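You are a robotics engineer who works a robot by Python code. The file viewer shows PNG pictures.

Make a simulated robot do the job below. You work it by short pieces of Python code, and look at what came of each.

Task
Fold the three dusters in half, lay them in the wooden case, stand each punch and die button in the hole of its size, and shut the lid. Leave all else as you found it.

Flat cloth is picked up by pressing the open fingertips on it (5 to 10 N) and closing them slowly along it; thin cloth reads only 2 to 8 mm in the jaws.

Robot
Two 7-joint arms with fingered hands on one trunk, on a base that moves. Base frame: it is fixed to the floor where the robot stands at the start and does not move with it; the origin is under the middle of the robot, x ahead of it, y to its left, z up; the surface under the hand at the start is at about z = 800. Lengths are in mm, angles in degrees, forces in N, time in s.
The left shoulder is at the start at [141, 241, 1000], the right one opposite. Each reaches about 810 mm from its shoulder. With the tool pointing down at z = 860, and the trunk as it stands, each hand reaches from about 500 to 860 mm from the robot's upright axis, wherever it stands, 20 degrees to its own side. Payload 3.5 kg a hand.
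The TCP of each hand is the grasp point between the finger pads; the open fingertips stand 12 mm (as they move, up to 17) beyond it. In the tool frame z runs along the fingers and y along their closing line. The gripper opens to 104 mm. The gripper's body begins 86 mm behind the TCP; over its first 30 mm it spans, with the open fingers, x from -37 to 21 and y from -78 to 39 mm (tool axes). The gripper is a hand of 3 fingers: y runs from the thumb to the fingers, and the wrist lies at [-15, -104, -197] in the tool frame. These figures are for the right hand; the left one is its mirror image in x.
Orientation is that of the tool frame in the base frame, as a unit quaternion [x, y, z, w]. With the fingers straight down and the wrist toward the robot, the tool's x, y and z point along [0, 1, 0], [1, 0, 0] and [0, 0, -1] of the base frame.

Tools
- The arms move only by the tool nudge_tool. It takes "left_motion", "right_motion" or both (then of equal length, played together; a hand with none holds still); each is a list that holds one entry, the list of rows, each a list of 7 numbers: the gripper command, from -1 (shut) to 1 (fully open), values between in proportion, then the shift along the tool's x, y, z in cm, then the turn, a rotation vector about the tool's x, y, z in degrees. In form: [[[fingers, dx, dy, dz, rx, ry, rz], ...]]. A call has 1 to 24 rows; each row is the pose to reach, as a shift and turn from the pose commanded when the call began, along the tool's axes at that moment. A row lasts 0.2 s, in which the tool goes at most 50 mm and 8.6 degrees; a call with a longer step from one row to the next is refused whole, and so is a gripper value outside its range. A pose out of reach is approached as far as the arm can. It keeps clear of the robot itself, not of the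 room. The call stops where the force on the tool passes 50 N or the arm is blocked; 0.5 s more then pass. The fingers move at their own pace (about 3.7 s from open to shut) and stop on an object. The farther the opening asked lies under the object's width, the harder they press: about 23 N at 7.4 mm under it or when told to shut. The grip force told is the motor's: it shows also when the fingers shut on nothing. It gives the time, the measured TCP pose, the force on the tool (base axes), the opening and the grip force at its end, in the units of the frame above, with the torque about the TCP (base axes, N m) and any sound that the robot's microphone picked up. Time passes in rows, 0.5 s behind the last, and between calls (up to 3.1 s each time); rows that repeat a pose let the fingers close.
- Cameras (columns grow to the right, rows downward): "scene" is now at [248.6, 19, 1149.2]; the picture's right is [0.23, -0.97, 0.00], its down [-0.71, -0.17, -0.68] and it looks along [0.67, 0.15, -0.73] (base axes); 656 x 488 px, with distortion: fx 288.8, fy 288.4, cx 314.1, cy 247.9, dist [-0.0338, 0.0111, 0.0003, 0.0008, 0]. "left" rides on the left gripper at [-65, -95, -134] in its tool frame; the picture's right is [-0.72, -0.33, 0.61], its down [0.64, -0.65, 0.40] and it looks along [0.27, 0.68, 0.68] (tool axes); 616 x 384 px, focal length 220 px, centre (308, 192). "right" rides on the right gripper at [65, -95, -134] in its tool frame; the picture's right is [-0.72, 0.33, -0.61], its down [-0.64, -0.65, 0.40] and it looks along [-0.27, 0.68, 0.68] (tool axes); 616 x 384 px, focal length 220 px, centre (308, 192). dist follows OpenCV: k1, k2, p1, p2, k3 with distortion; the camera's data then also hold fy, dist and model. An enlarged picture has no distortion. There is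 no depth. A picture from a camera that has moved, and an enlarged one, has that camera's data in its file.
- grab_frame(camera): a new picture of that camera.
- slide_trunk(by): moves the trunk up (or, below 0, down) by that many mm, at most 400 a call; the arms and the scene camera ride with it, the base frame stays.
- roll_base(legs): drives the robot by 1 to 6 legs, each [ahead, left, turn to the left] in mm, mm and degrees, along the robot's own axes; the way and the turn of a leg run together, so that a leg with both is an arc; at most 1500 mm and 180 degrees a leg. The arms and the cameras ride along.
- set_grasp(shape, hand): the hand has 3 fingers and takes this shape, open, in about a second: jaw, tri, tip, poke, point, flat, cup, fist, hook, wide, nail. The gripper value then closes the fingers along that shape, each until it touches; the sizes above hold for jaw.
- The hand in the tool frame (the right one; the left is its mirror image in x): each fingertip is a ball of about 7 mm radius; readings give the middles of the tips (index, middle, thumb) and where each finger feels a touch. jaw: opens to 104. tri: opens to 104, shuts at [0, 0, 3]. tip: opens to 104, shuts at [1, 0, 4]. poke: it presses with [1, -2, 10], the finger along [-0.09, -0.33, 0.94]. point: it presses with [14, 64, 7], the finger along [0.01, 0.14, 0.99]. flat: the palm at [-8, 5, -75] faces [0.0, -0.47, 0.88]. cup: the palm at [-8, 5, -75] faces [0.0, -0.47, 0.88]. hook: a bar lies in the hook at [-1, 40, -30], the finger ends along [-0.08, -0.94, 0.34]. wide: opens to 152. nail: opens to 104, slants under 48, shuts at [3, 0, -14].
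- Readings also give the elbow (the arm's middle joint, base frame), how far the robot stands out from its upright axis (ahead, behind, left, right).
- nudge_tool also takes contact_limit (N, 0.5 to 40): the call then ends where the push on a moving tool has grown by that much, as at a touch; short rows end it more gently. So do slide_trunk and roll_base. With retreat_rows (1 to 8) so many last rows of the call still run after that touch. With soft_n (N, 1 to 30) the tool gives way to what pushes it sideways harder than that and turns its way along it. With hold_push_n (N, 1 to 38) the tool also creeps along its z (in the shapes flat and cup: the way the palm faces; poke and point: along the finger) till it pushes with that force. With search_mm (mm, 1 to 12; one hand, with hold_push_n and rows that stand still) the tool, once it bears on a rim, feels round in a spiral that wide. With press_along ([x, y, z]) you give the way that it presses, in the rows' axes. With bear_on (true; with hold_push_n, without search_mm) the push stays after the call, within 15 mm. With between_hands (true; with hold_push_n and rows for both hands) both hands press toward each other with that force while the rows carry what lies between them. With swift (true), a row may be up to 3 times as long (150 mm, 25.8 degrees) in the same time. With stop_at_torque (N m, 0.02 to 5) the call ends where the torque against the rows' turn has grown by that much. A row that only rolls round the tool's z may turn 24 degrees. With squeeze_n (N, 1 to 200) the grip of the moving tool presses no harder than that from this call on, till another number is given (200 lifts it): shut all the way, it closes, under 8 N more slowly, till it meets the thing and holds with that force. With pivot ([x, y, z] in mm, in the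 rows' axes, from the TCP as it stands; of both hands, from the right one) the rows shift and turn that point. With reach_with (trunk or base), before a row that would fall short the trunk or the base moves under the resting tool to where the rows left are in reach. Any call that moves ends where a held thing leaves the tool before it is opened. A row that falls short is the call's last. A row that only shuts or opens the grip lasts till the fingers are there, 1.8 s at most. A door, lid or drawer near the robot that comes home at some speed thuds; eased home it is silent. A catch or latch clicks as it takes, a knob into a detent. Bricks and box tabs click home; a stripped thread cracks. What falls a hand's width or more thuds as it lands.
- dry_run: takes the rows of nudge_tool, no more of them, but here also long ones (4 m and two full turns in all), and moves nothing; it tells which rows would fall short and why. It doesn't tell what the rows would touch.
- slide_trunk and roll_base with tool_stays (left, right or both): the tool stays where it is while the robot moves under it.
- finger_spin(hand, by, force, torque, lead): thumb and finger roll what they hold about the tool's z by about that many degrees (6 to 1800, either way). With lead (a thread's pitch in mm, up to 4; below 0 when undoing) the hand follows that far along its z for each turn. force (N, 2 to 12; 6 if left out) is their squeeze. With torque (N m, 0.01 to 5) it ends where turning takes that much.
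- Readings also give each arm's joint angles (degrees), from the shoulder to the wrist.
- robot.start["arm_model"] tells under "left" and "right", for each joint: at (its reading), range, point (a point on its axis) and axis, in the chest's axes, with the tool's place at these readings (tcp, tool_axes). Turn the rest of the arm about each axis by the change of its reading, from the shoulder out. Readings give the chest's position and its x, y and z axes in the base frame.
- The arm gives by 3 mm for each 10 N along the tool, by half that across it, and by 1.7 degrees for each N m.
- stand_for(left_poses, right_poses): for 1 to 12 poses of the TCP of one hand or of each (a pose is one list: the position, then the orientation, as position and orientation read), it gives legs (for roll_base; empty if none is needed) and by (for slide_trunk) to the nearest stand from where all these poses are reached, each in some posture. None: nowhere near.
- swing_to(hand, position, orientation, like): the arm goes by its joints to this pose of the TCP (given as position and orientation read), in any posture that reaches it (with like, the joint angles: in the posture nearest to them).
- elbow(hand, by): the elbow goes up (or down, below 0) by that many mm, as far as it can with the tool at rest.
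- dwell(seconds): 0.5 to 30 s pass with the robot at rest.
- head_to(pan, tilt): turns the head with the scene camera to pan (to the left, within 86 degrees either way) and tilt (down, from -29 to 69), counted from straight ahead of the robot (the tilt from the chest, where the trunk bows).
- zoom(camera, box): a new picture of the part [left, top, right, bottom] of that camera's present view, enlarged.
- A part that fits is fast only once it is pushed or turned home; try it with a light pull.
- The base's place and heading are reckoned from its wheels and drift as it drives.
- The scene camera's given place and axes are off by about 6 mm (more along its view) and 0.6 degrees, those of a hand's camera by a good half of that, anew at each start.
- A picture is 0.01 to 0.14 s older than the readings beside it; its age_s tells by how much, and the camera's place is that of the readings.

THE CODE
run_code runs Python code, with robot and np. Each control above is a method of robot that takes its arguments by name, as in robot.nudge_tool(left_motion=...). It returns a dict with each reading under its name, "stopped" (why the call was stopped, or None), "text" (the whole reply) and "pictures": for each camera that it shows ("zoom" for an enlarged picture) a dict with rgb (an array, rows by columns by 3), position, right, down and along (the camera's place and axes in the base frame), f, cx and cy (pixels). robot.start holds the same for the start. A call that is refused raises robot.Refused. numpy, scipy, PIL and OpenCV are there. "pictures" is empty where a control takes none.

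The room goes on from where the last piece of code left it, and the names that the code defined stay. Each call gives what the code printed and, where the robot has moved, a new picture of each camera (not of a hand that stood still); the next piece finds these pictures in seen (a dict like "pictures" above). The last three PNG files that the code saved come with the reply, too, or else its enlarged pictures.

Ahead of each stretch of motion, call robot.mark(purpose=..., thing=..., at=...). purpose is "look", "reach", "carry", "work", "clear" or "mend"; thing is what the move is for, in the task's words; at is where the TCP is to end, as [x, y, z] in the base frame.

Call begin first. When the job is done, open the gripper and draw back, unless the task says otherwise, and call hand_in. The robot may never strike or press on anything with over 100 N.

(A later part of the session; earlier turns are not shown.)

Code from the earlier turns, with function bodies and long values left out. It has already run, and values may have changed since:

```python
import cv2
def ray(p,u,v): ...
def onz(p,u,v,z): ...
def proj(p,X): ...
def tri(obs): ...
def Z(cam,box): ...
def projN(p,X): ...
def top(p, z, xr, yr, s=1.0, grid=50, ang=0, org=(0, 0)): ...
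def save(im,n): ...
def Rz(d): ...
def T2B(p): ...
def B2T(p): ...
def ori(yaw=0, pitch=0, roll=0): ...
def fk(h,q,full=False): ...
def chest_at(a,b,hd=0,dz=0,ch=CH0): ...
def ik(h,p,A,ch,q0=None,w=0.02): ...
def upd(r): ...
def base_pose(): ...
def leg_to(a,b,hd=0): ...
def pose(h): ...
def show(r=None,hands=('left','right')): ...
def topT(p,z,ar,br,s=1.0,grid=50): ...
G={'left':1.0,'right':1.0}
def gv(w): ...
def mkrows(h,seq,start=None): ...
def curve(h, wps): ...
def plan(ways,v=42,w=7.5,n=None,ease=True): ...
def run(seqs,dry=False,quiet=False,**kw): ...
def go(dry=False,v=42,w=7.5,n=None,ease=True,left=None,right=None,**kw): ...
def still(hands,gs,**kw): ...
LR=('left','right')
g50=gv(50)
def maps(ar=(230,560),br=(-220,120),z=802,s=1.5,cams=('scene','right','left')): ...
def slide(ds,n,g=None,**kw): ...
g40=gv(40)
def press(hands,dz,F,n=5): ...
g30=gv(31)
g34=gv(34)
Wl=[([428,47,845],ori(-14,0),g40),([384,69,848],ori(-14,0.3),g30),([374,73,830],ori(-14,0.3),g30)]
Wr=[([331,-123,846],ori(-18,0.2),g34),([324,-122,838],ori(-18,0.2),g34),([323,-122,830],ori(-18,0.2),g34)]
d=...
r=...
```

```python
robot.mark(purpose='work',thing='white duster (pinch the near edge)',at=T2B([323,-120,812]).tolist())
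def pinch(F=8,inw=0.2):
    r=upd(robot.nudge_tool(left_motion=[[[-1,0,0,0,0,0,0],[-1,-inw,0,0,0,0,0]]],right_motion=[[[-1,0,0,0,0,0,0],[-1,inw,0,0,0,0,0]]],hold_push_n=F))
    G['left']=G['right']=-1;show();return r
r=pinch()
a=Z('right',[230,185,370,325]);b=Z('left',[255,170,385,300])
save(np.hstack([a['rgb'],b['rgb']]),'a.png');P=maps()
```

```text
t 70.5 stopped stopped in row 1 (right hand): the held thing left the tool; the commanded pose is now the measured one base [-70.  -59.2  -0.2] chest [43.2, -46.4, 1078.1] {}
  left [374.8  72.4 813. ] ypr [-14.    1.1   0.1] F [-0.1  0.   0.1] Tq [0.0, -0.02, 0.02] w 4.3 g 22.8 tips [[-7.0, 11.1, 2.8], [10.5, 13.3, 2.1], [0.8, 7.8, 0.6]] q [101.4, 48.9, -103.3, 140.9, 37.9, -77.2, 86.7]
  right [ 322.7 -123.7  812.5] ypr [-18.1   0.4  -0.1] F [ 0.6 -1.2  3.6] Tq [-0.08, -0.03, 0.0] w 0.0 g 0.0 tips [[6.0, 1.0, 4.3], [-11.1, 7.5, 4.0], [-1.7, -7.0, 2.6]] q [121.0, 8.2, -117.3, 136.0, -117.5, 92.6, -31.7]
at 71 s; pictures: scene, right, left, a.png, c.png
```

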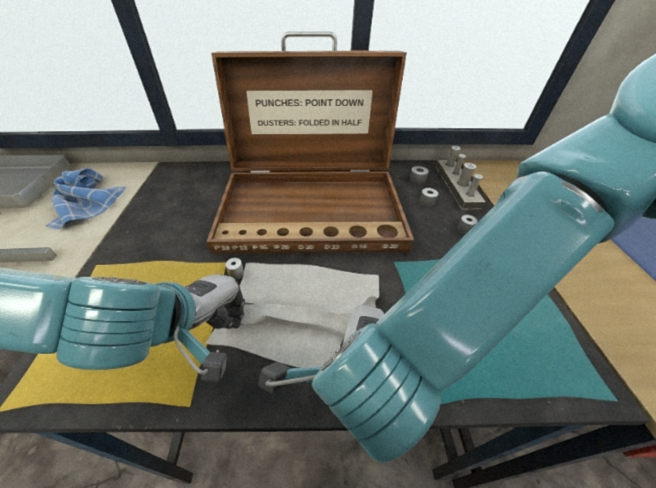

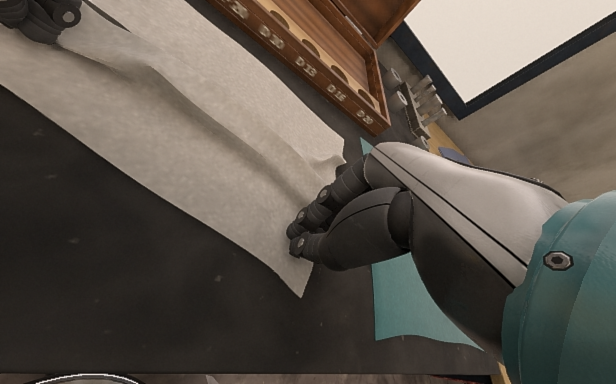

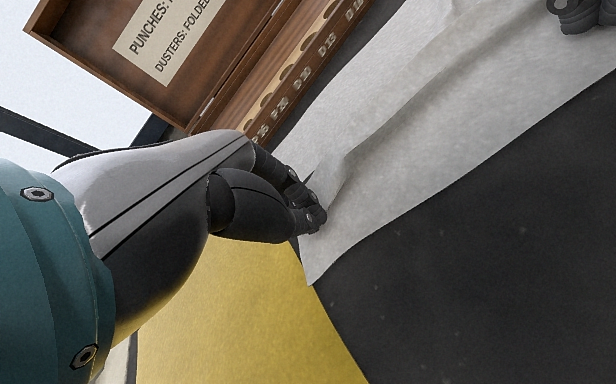

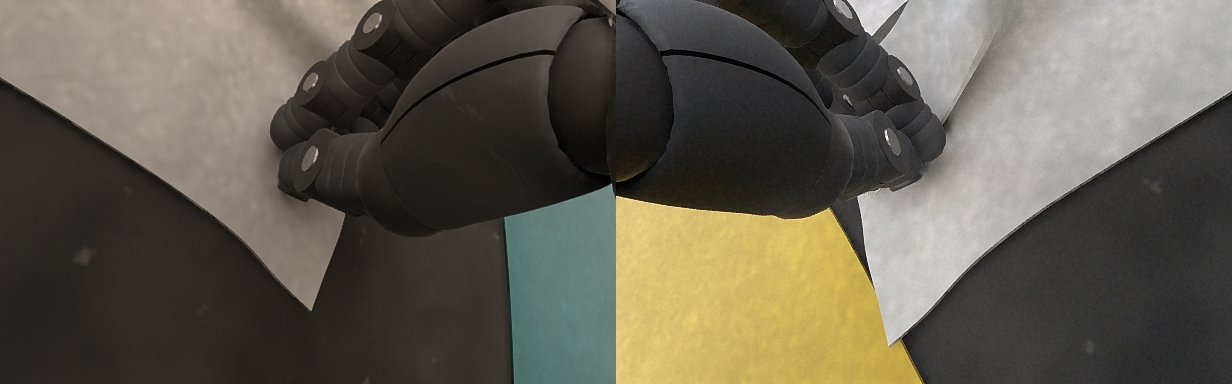

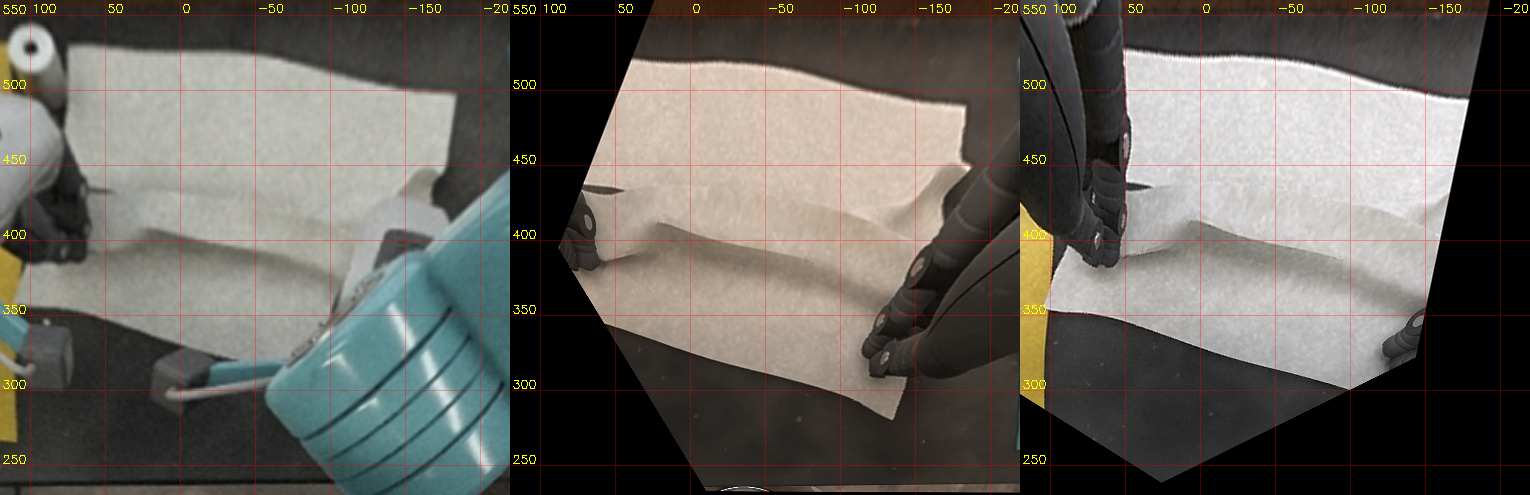

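```python
robot.mark(purpose='mend',thing='white duster (smooth it flat)',at=T2B([270,-130,813]).tolist())
g14=gv(16)
r=go(left=[([374,72,816],ori(-14,1),g14)],right=[([323,-123,816],ori(-18,0),g14)],n=1)
r=go(left=[([374,72,832],ori(-14,-2),g14)],right=[([321,-122,826],ori(-17,-1),g14)],n=2)
r=upd(robot.roll_base(legs=[leg_to(-160,-59)],tool_stays='both'));show()
P=maps()
```

```text
t 71.3 stopped None base [-70.  -59.2  -0.2] chest [43.3, -46.2, 1078.2] {}
  left [374.3  72.5 816.3] ypr [-14.1   1.1   0.1] F [ 0.3 -0.  -0.8] Tq [-0.02, -0.01, 0.01] w 9.8 g 0.0 tips [[-5.7, 13.6, 3.9], [11.2, 14.5, 3.7], [0.4, -8.6, 2.2]] q [101.8, 49.0, -102.8, 141.2, 38.7, -77.5, 86.5]
  right [ 323.1 -122.1  814.3] ypr [-18.1   0.4  -0.1] F [ 0.5 -1.2 -0.3] Tq [0.14, 0.05, 0.08] w 21.4 g 0.1 tips [[6.6, 15.6, 3.4], [-11.8, 14.9, 3.1], [1.1, -18.9, 1.2]] q [121.2, 8.1, -116.9, 135.8, -117.1, 92.6, -31.9]
t 72.5 stopped None base [-70.  -59.2  -0.2] chest [43.4, -46.2, 1078.2] {}
  left [374.3  71.4 832. ] ypr [-14.2  -2.1  -0.2] F [ 0.1 -0.3 -0.7] Tq [0.01, -0.05, 0.02] w 14.7 g 0.1 tips [[-6.2, 14.7, 3.7], [10.5, 15.2, 3.9], [-0.5, -14.8, 3.3]] q [104.7, 48.5, -100.2, 139.8, 47.4, -77.6, 83.9]
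  right [ 321.5 -122.   825.8] ypr [-17.   -1.5  -0. ] F [ 0.6 -0.3 -0.6] Tq [0.02, 0.06, 0.02] w 17.8 g 0.2 tips [[6.6, 15.6, 3.4], [-11.8, 14.9, 3.1], [0.0, -16.1, 2.8]] q [122.7, 10.5, -114.8, 136.6, -114.9, 90.9, -35.2]
t 75.1 stopped None base [-151.6  -59.6    0.1] chest [-38.1, -79.2, 1078.6] {}
  left [376.1  71.7 831.7] ypr [-13.8  -2.1  -0.2] F [ 0.1 -0.  -0.2] Tq [0.0, 0.01, 0.02] w 14.7 g 0.0 tips [[-6.2, 14.7, 3.7], [10.5, 15.2, 3.9], [0.0, -16.6, 2.3]] q [105.1, 44.0, -98.9, 119.7, 53.1, -67.9, 70.9]
  right [ 323.9 -122.   826.4] ypr [-16.8  -1.5  -0. ] F [ 0.4 -0.5 -0.3] Tq [0.06, 0.04, 0.03] w 17.8 g 0.1 tips [[6.6, 15.6, 3.4], [-11.8, 14.9, 3.1], [0.0, -16.1, 2.8]] q [122.5, 15.9, -117.2, 121.3, -117.2, 81.8, -53.0]
at 75 s; pictures: scene, right, left, c.png
```

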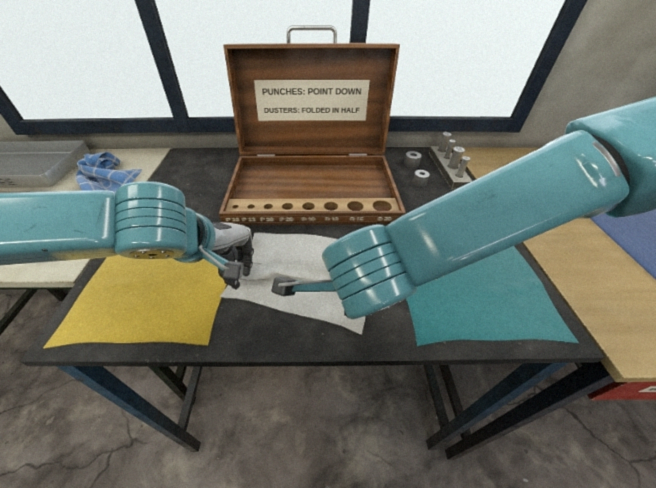

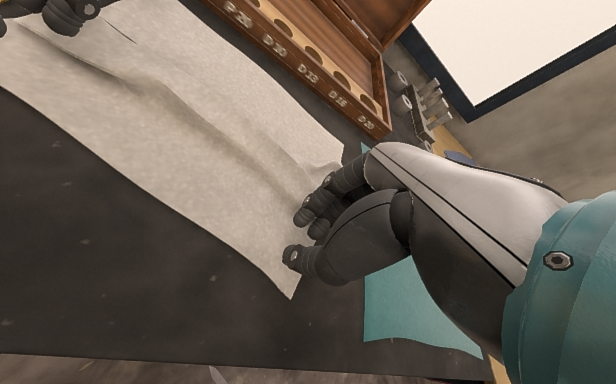

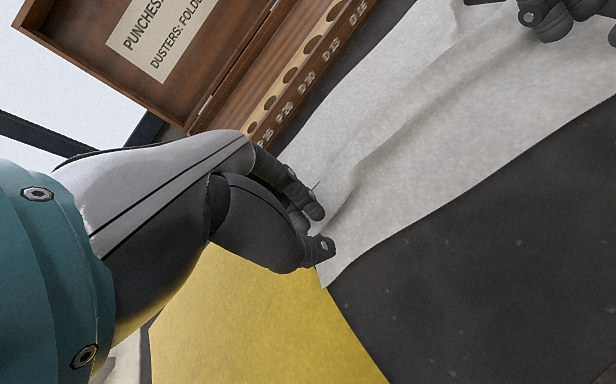

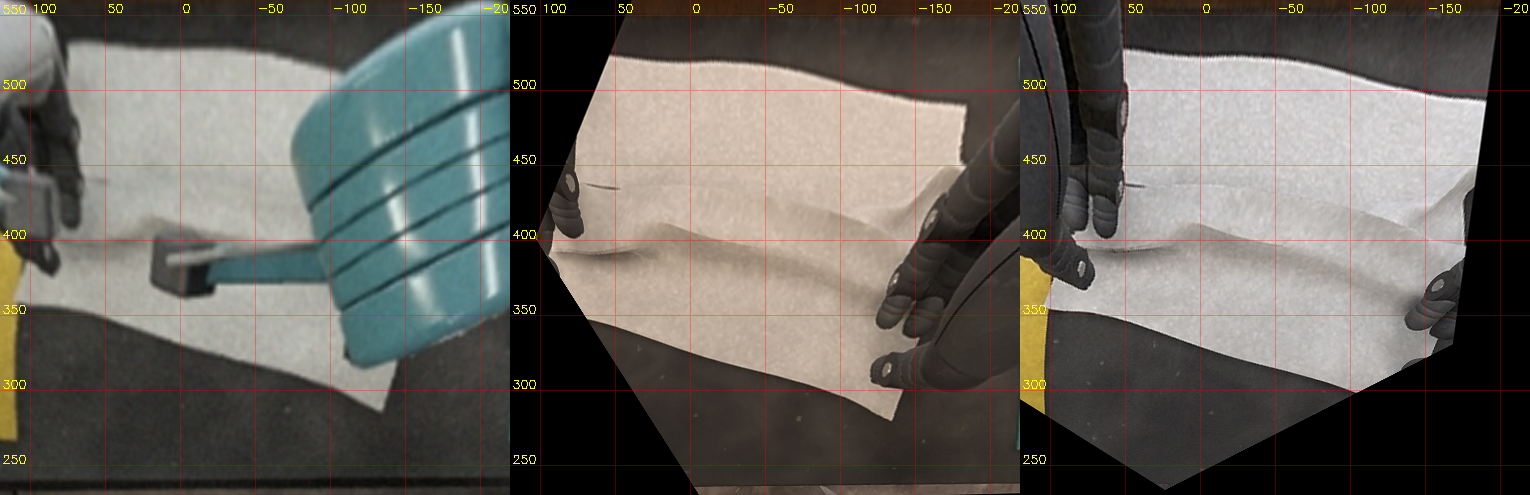

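```python
r=go(left=[([358,73,829],ori(-10,-6),g14),([353,72,819],ori(-10,-6),g14)],right=[([308,-111,826],ori(-12,-6),g14),([303,-110,819],ori(-12,-6),g14)],v=14)
r=still(LR,[g14]*4,hold_push_n=4)
r=slide({'left':[-84,-12,0],'right':[-44,-16,0]},10,hold_push_n=4)
P=maps(ar=(210,560))
```

```text
t 76.0 stopped None base [-151.6  -59.6    0.1] chest [-37.9, -79.2, 1078.5] {}
  left [352.9  71.4 819.1] ypr [-10.   -5.9  -0.2] F [-0.2 -0.4  0.1] Tq [0.07, -0.02, 0.05] w 14.7 g 0.0 tips [[-6.2, 14.7, 3.7], [10.5, 15.2, 3.9], [0.0, -16.6, 2.3]] q [103.9, 43.1, -99.0, 121.9, 54.2, -72.6, 76.1]
  right [ 302.9 -110.3  819.1] ypr [-12.1  -5.8  -0. ] F [ 0.8 -0.6 -0.2] Tq [0.08, 0.09, 0.05] w 17.8 g 0.1 tips [[6.6, 15.6, 3.4], [-11.8, 14.9, 3.1], [0.0, -16.1, 2.8]] q [121.5, 16.0, -116.0, 122.5, -115.6, 79.1, -56.5]
t 77.2 stopped None base [-151.6  -59.6    0.1] chest [-38.2, -79.3, 1078.7] {}
  left [353.1  72.1 814. ] ypr [-9.9 -5.7 -0.2] F [0.6 0.6 3.2] Tq [-0.07, -0.06, 0.02] w 15.0 g 0.0 tips [[-6.2, 14.7, 3.7], [10.5, 15.2, 3.9], [0.0, -16.6, 2.3]] q [103.1, 43.2, -99.2, 121.8, 53.1, -72.2, 76.3]
  right [ 303.1 -110.2  813.8] ypr [-12.2  -5.5   0. ] F [ 0.5 -0.4  2.9] Tq [0.01, -0.06, 0.02] w 17.9 g 0.1 tips [[6.6, 15.6, 3.4], [-11.8, 14.9, 3.1], [0.0, -16.1, 2.8]] q [120.8, 15.8, -116.6, 122.3, -116.7, 79.0, -56.0]
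t 79.7 stopped None base [-151.6  -59.6    0.2] chest [-38.0, -78.9, 1078.6] {}
  left [269.1  60.7 814.3] ypr [-9.9 -5.7 -0.2] F [2.  0.9 3.2] Tq [-0.0, -0.18, 0.08] w 15.0 g 0.1 tips [[-7.1, 15.0, 4.0], [10.5, 15.2, 3.9], [0.0, -16.6, 2.3]] q [100.5, 43.5, -98.9, 139.2, 47.7, -83.5, 90.0]
  right [ 259.3 -125.3  814.7] ypr [-12.1  -5.7   0. ] F [3.7 1.8 3.9] Tq [-0.05, -0.02, 0.03] w 16.2 g 0.1 tips [[5.8, 15.4, 4.4], [-11.0, 16.1, 3.3], [0.0, -16.1, 2.8]] q [121.2, 17.3, -116.5, 132.6, -118.1, 83.1, -48.2]
at 80 s; pictures: scene, right, left, c.png
```

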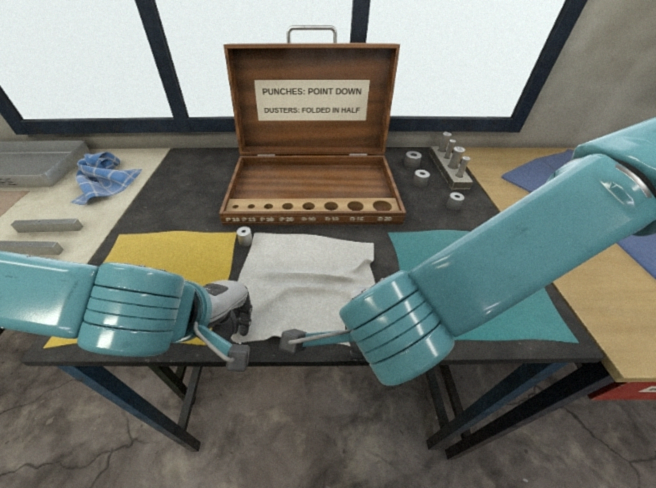

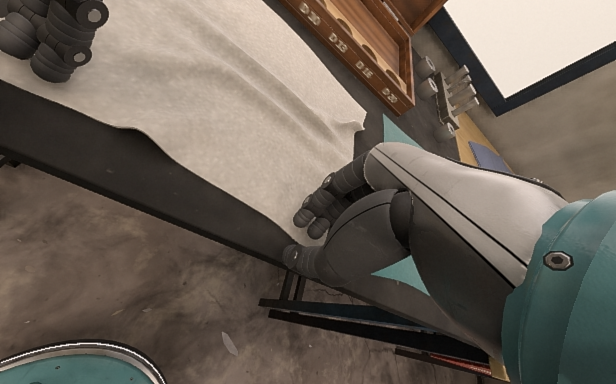

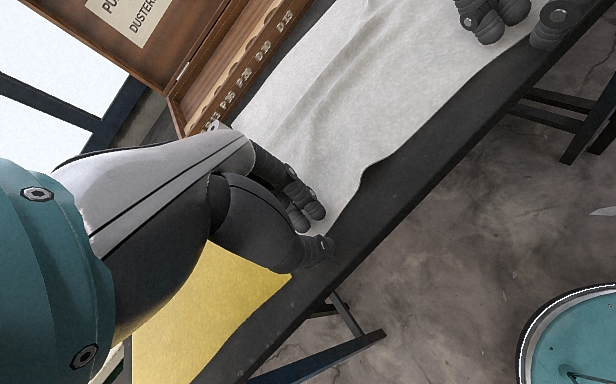

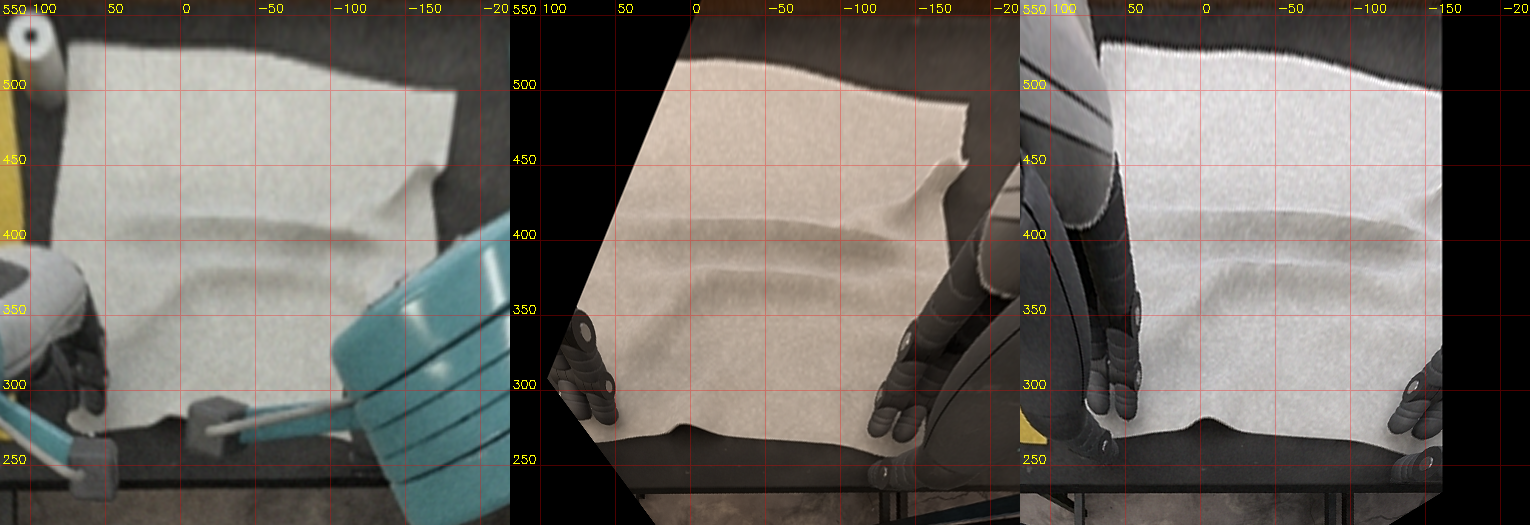

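```python
robot.mark(purpose='reach',thing='white duster (midline)',at=T2B([380,-139,812]).tolist())
r=go(left=[([272,60,835],ori(-9,-5),g14),([335,57,850],ori(-7,-2),g50),([392,55,842],ori(-5.3,0.3),g50),([398,55,830],ori(-5.3,0.3),g50)],
     right=[([262,-126,835],ori(-11,-5),g14),([320,-133,850],ori(-8,-2),g50),([374,-138,842],ori(-5.3,0.2),g50),([380,-139,830],ori(-5.3,0.2),g50)],v=26)
r=press(LR,13,8)
P=maps(ar=(210,560))
```

```text
t 81.8 stopped None base [-151.6  -59.6    0.1] chest [-38.0, -79.1, 1078.4] {}
  left [397.   54.4 827.7] ypr [-5.5 -0.   0.4] F [-0.6 -0.5  0.3] Tq [0.07, -0.06, 0.06] w 48.3 g 0.1 tips [[-6.3, 32.5, 3.8], [10.8, 31.8, 3.8], [1.0, -33.4, 2.8]] q [102.1, 37.5, -96.6, 115.4, 48.0, -74.8, 79.8]
  right [ 379.3 -139.   827.4] ypr [-5.2 -0.2 -0.1] F [ 0.3 -0.5 -0.3] Tq [0.06, 0.02, 0.05] w 48.3 g 0.1 tips [[5.3, 31.5, 4.2], [-11.0, 31.6, 4.8], [-0.4, -33.4, 2.9]] q [121.9, 22.9, -118.9, 115.2, -123.4, 70.5, -72.1]
t 83.7 stopped None base [-151.6  -59.6    0.1] chest [-38.9, -79.6, 1078.6] {}
  left [397.5  54.6 812.1] ypr [-5.5  0.4  0.6] F [-0.1  2.1  8. ] Tq [0.1, 0.07, 0.03] w 50.7 g 0.0 tips [[-6.3, 32.5, 3.8], [10.8, 31.8, 3.8], [0.3, -34.8, 2.7]] q [99.9, 37.3, -97.3, 114.7, 45.1, -74.0, 80.5]
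  right [ 379.6 -139.5  812.5] ypr [-5.4  0.3 -0. ] F [-0.4 -2.6  8.5] Tq [-0.0, -0.11, 0.0] w 49.6 g 0.0 tips [[5.3, 31.5, 4.2], [-11.0, 31.6, 4.8], [-0.4, -33.4, 2.9]] q [119.8, 22.3, -119.9, 114.7, -126.3, 70.3, -70.5]
at 84 s; pictures: scene, right, left, c.png
```

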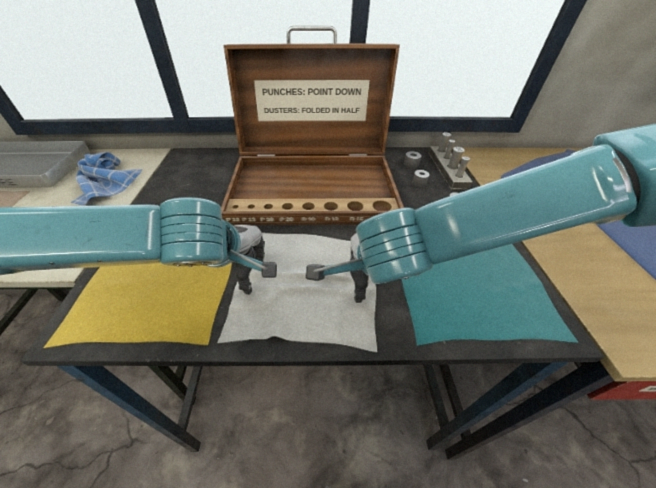

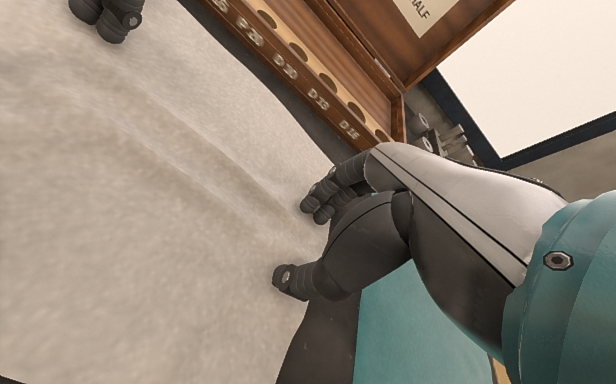

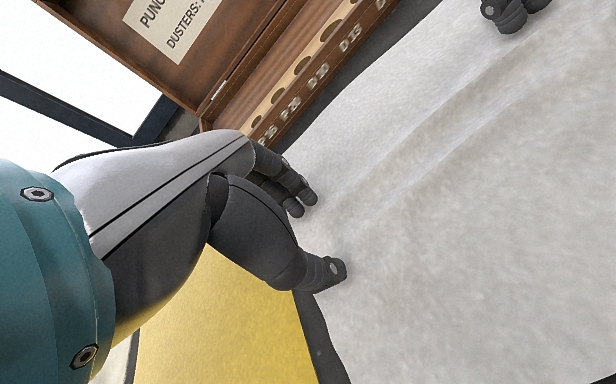

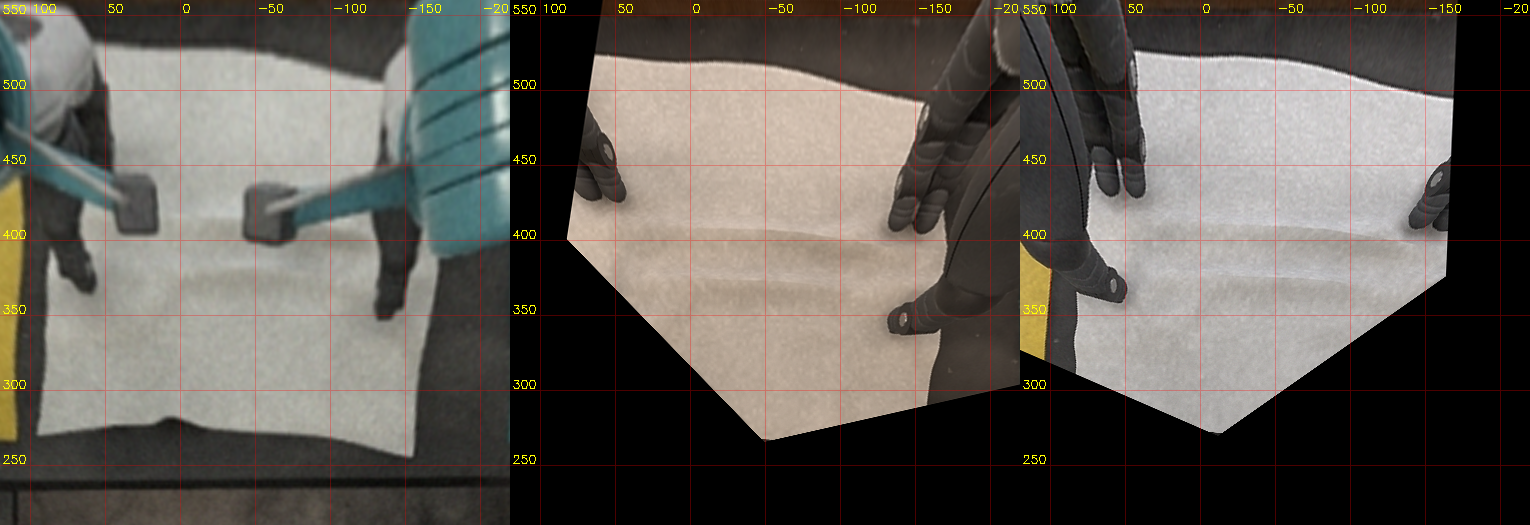

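```python
robot.mark(purpose='work',thing='white duster (pinch up the midline)',at=T2B([380,-136,812]).tolist())
def pinch(F=8,inw=0.25,rl=0,rr=0):
    r=upd(robot.nudge_tool(left_motion=[[[float(G['left']),-inw,0,0,rl,0,0],[-1,-inw,0,0,rl,0,0],[-1,-inw,0,0,rl,0,0]]],right_motion=[[[float(G['right']),inw,0,0,rr,0,0],[-1,inw,0,0,rr,0,0],[-1,inw,0,0,rr,0,0]]],hold_push_n=F))
    G['left']=G['right']=-1;show();return r
r=pinch(rl=0.2,rr=-0.2)
a=Z('right',[230,185,370,325]);b=Z('left',[255,170,385,300])
save(np.hstack([a['rgb'],b['rgb']]),'a.png');P=maps()
```

```text
t 88.0 stopped None base [-151.6  -59.6    0.1] chest [-38.6, -79.7, 1078.5] {}
  left [397.6  50.9 812.7] ypr [-5.5  0.3  0.1] F [ 0.2 -1.6  6.3] Tq [0.01, -0.07, 0.03] w 1.6 g 23.3 tips [[-8.8, 14.4, 3.4], [10.3, 13.7, 1.8], [0.0, 5.7, 1.0]] q [99.8, 36.9, -97.0, 114.5, 45.4, -73.8, 80.6]
  right [ 380.2 -135.9  814.7] ypr [-5.2  0.3  0.4] F [ 0.8 -0.2  9.2] Tq [0.15, -0.01, 0.04] w 0.0 g 23.2 tips [[6.4, 0.9, 3.7], [-11.1, 4.2, 2.9], [0.7, -12.3, 2.4]] q [119.8, 22.1, -119.5, 114.5, -126.1, 70.2, -70.5]
at 89 s; pictures: scene, right, left, a.png, c.png
```

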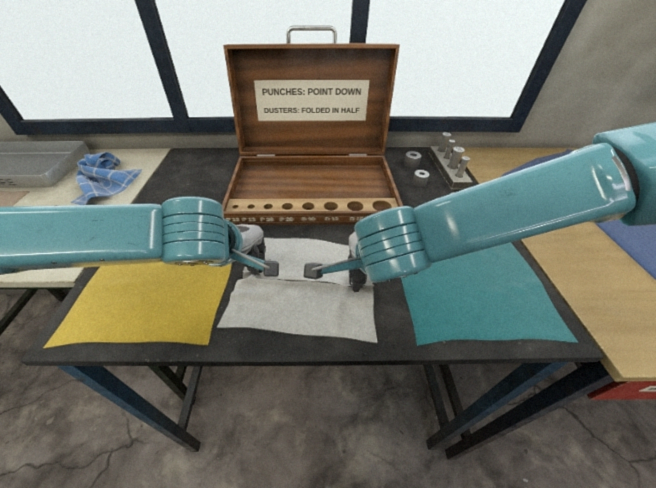

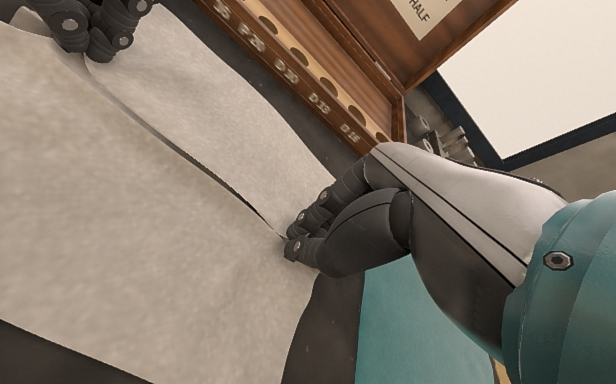

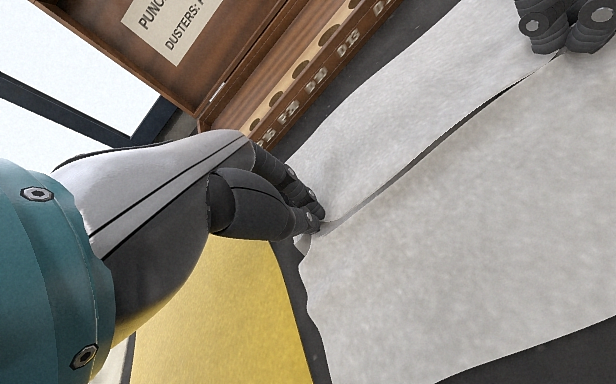

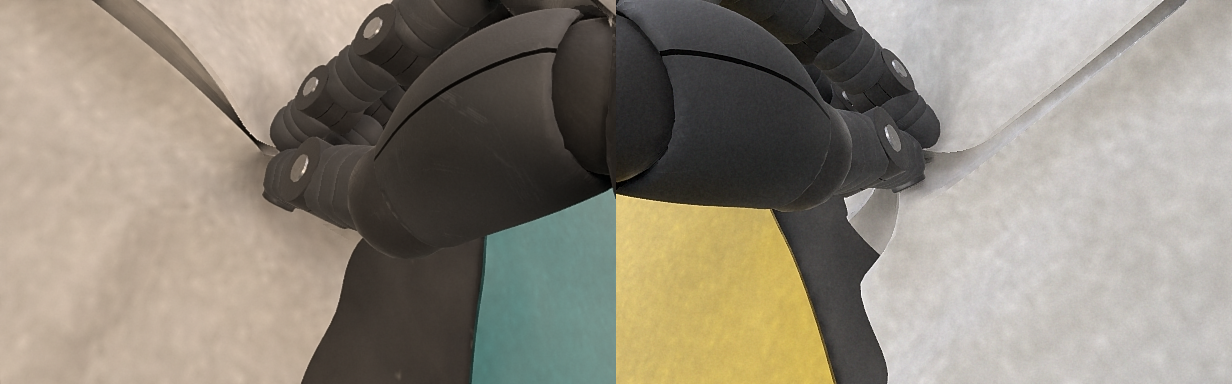

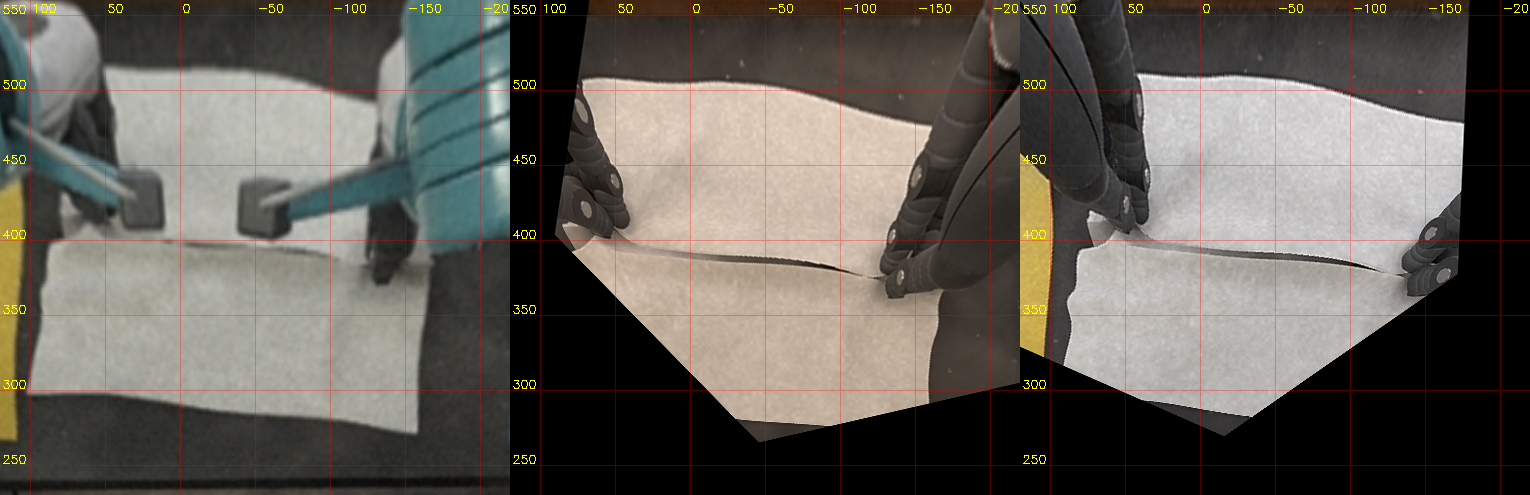

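```python
robot.mark(purpose='work',thing='white duster (fold by lifting its midline)',at=T2B([410,-142,985]).tolist())
r=go(left=[([397.5,50,840],ori(-5.4,0),-1),([400,48,900],ori(-4,0),-1),([402,43,985],ori(0,0),-1)],
     right=[([380.5,-135,841],ori(-5.3,0),-1),([391,-137,900],ori(-4,0),-1),([415,-142,985],ori(0,0),-1)],v=22)
```

```text
t 91.4 stopped None base [-151.6  -59.6    0.1] chest [-37.9, -79.1, 1078.3] {}
  left [402.6  43.9 981.2] ypr [ 0.1 -0.3  0.4] F [ 0.2 -0.3 -0.4] Tq [0.02, -0.01, 0.0] w 0.3 g 23.0 tips [[-7.0, 6.3, 2.0], [10.6, 17.1, 2.8], [2.6, 10.2, -1.3]] q [117.6, 32.8, -85.1, 109.7, 68.4, -89.4, 76.1]
  right [ 414.6 -141.7  981. ] ypr [-0.2 -0.3 -0.1] F [ 0.5 -0.1 -1.3] Tq [0.06, -0.01, 0.02] w 0.0 g 23.4 tips [[6.4, 0.9, 3.7], [-12.0, 3.2, 1.9], [0.1, -11.2, 2.6]] q [135.9, 26.7, -108.2, 104.9, -100.4, 71.6, -99.4]
at 92 s; pictures: scene, right, left
```

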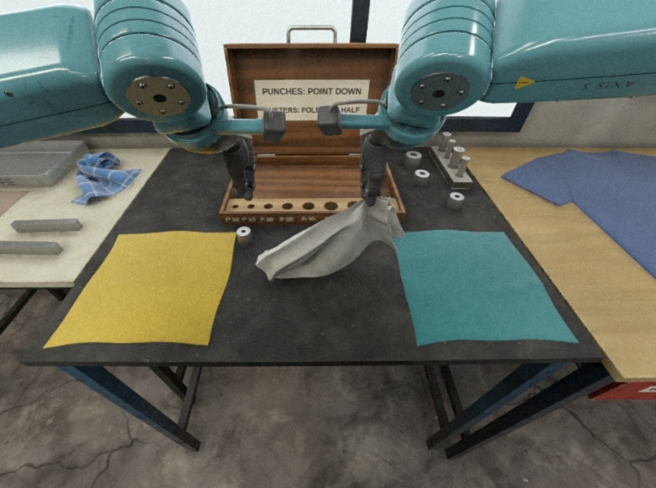

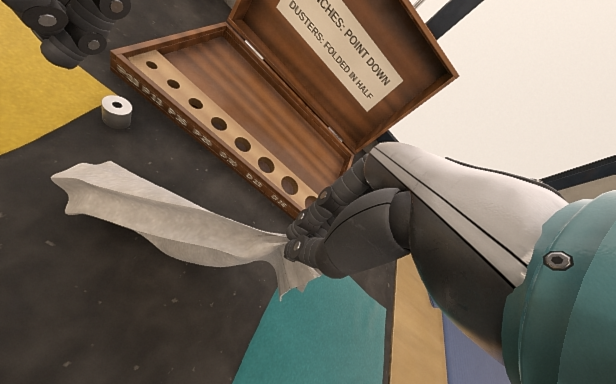

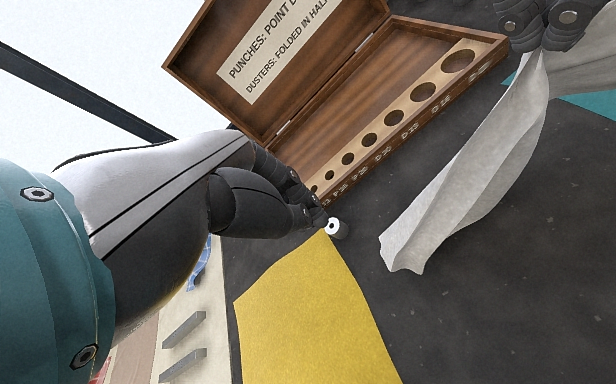

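```python
za=Z('right',[30,140,200,270]);zb=Z('left',[360,170,500,290]);zc=Z('scene',[240,180,420,300])
zd=Z('left',[440,0,616,130]);ze=Z('right',[200,200,360,320])
save(np.hstack([za['rgb'],zb['rgb']]),'a.png');save(zc['rgb'],'b.png');save(np.hstack([ze['rgb'],zd['rgb']]),'c.png')
```

```text
at 94 s; pictures: a.png, b.png, c.png
```

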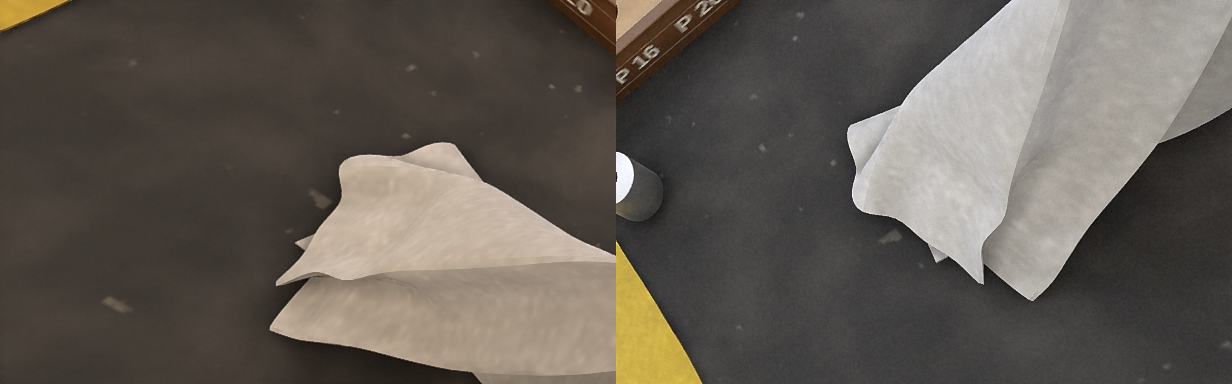

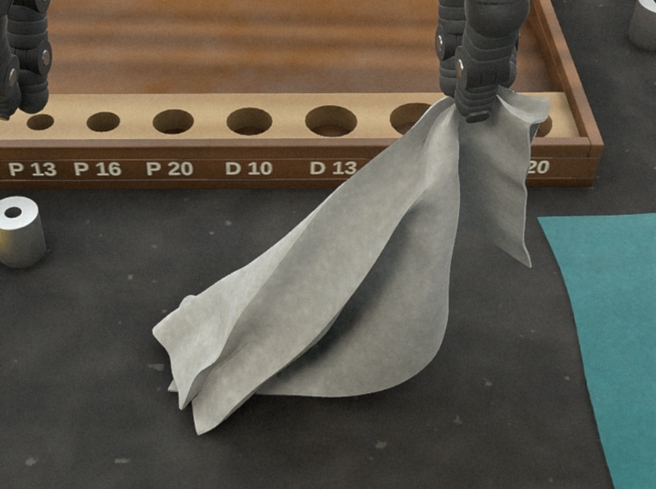

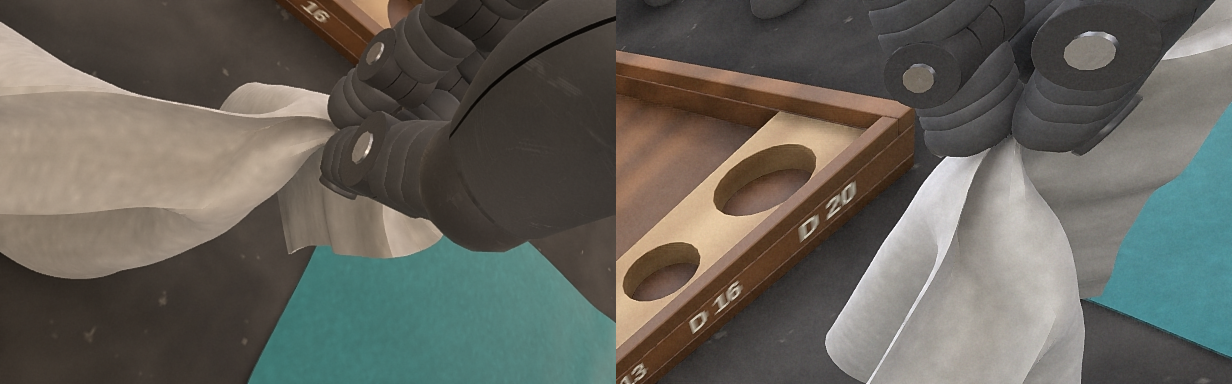

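```python
for k,o in {'crest end':[(za,277,286),(zb,367,285),(zc,182,408)],'near lobe':[(za,271,328),(zb,417,301),(zc,199,434)],'peek':[(za,295,242),(zb,321,262),(zc,168,389)],
 'lobe2':[(za,341,165),(zb,239,203),(zc,153,332)],'rear':[(za,452,143),(zb,233,128),(zc,190,296)]}.items():
    X,e=tri(o);print(k,B2T(X),e)
def match(pa,ptsa,pb,ptsb):
    ptsb=np.array(ptsb,float);t=np.linspace(0,len(ptsb)-1,300);cb=np.stack([np.interp(t,range(len(ptsb)),ptsb[:,i]) for i in(0,1)],1)
    for u,v in ptsa:
        rs=[tri([(pa,u,v),(pb,x,y)]) for x,y in cb];i=int(np.argmin([e[0] for X,e in rs]));print((u,v),cb[i],B2T(rs[i][0]),rs[i][1])
match(zb,[(366,245),(388,215),(396,180),(412,130),(432,60)],za,[(277,286),(310,274),(345,280),(385,272),(450,264),(520,260),(616,260)])
match(zb,[(366,245),(388,215),(396,180),(412,130),(432,60)],zc,[(182,408),(195,378),(218,355),(240,315),(300,250),(380,170),(445,110)])
```

```text
crest end [373.9 -16.9 817.1] [0.6 1.9 1.8]
near lobe [363.4 -25.4 810.5] [0.6 2.3 1.7]
peek [388.9  -9.2 813.6] [0.7 2.8 2.2]
lobe2 [417.7  -0.4 824.7] [2.4 4.  2.4]
rear [450.5 -17.6 817.1] [0.3 2.6 2.7]
(366, 245) [348.5 279.3] [390.8 -27.9 798.1] [0. 0.]
(388, 215) [356.5 277.7] [379.6 -37.8 855.1] [0. 0.]
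(396, 180) [388.3 271.6] [381.4 -45.2 872.7] [0. 0.]
(412, 130) [431.3 266.3] [382.7 -55.  895.8] [0. 0.]
(432, 60) [495.9 261.4] [387.5 -67.6 914.5] [0. 0.]
(366, 245) [204.8 368.2] [379.8 -27.1 839.9] [0. 0.]
(388, 215) [224.8 342.7] [378.1 -37.4 860.4] [0. 0.]
(396, 180) [239.8 315.4] [380.1 -44.7 877. ] [0. 0.]
(412, 130) [264.7 288.3] [384.7 -56.  889.9] [0.1 0.1]
(432, 60) [296.  254.3] [391.4 -69.9 904.6] [0. 0.]
at 94 s; pictures: none, as the robot has not moved
```

```python
zr=Z('right',[40,140,310,290]);zl=Z('left',[370,40,570,285])
def mark_img(p,pts,col=(255,0,0)):
    im=np.ascontiguousarray(p['rgb']).copy()
    for i,X in enumerate(pts):
        u,v=proj(p,T2B(X));cv2.circle(im,(int(round(u)),int(round(v))),3,col,-1);cv2.putText(im,str(i),(int(u)+4,int(v)-4),0,0.45,col,1)
    return im
cr=[(374,-17,817),(380,-27,840),(379,-37,858),(381,-45,874),(384,-56,892),(390,-69,910)]
def big(im,s=1.6): return cv2.resize(im,None,fx=s,fy=s,interpolation=cv2.INTER_CUBIC)
save(big(mark_img(zr,cr)),'a.png');save(big(mark_img(zl,cr)),'b.png');save(big(mark_img(zc,cr)),'c.png')
```

```text
at 94 s; pictures: a.png, b.png, c.png
```

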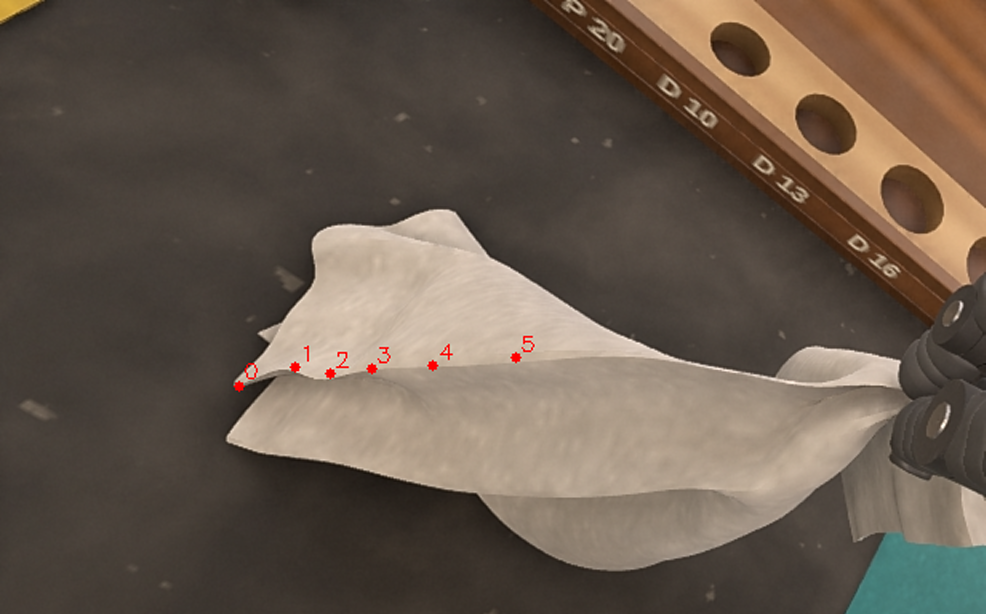

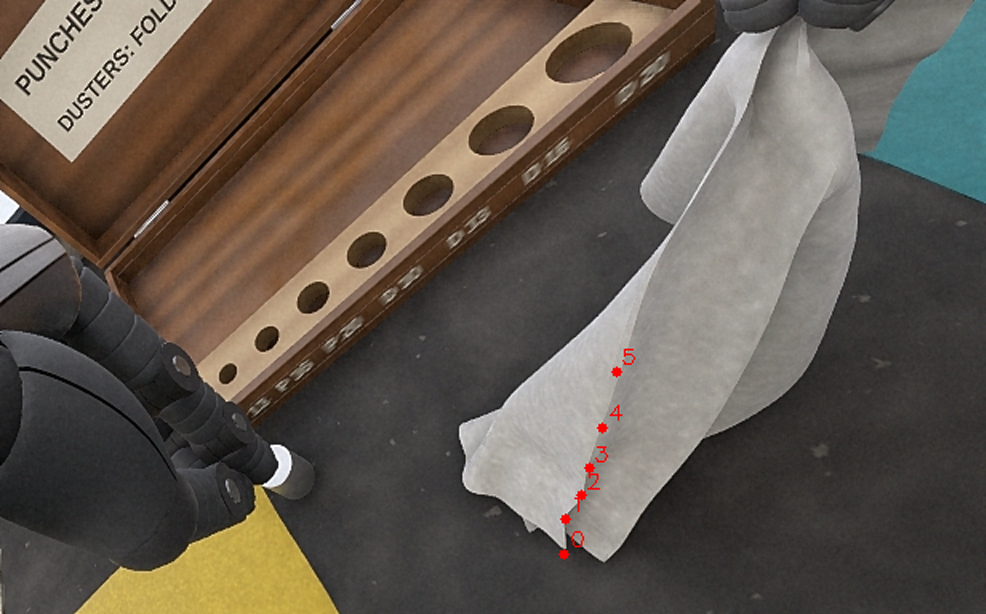

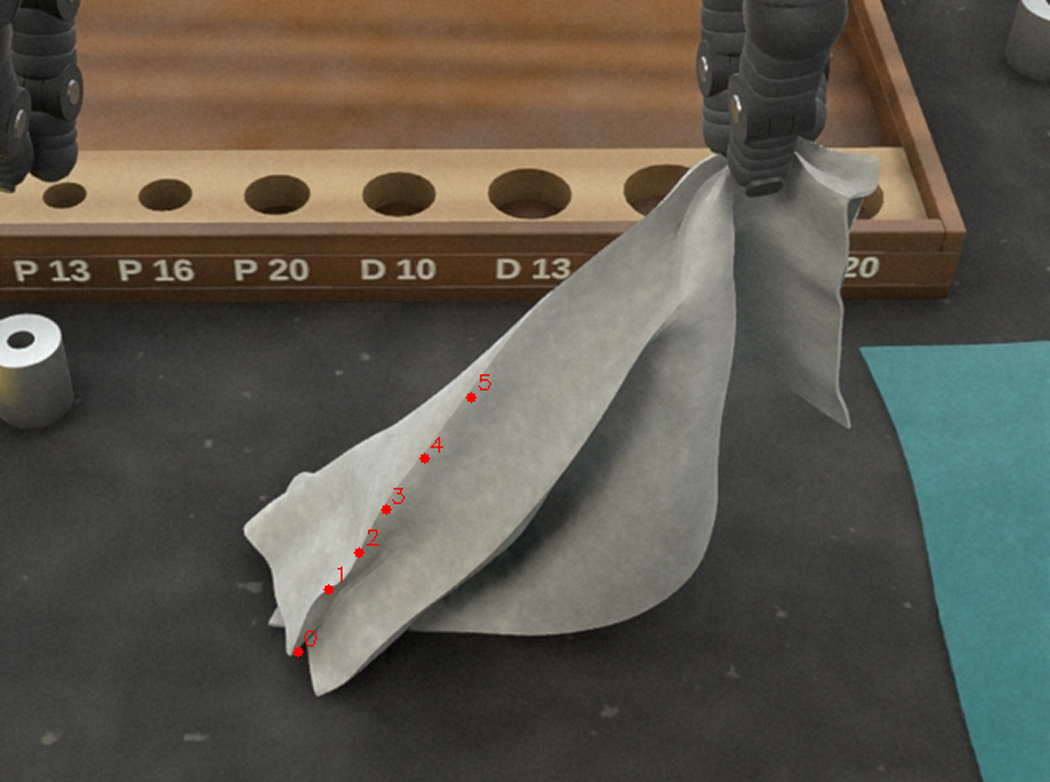

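```python
zs=Z('scene',[350,185,420,260]);zr2=Z('right',[250,215,350,315]);zl2=Z('left',[480,20,616,150])
save(zs['rgb'],'a.png');save(np.hstack([zr2['rgb'],zl2['rgb']]),'b.png')
X,e=tri([(zc,531,267),(ze,290,255)]);print(B2T(X),e)
sc_=1/1.6
nl_l=[(x*sc_,y*sc_) for x,y in [(606,562),(640,515),(700,440),(745,345),(790,245),(835,160)]]
nl_c=[(x*sc_,y*sc_) for x,y in [(318,695),(350,680),(410,625),(500,555),(545,495),(600,420),(645,345),(690,300)]]
match(zl,nl_l,zc,nl_c)
```

```text
[ 413.7 -183.2  874.6] [0.4 0.4]
(378.75, 351.25) [207.2 430.4] [363.6 -27.8 812.2] [0. 0.]
(400.0, 321.875) [250.6 395.8] [367.2 -49.3 834.8] [0.1 0.1]
(437.5, 275.0) [313.1 346.1] [370.2 -78.1 867.2] [0. 0.]
(465.625, 215.625) [362.5 279.6] [376.  -98.6 904.4] [0. 0.]
(493.75, 153.125) [401.6 218.1] [ 379.7 -113.   936.8] [0. 0.]
(521.875, 100.0) [431.2 187.5] [ 382.8 -125.   952.2] [1.5 1.5]
at 94 s; pictures: a.png, b.png
```

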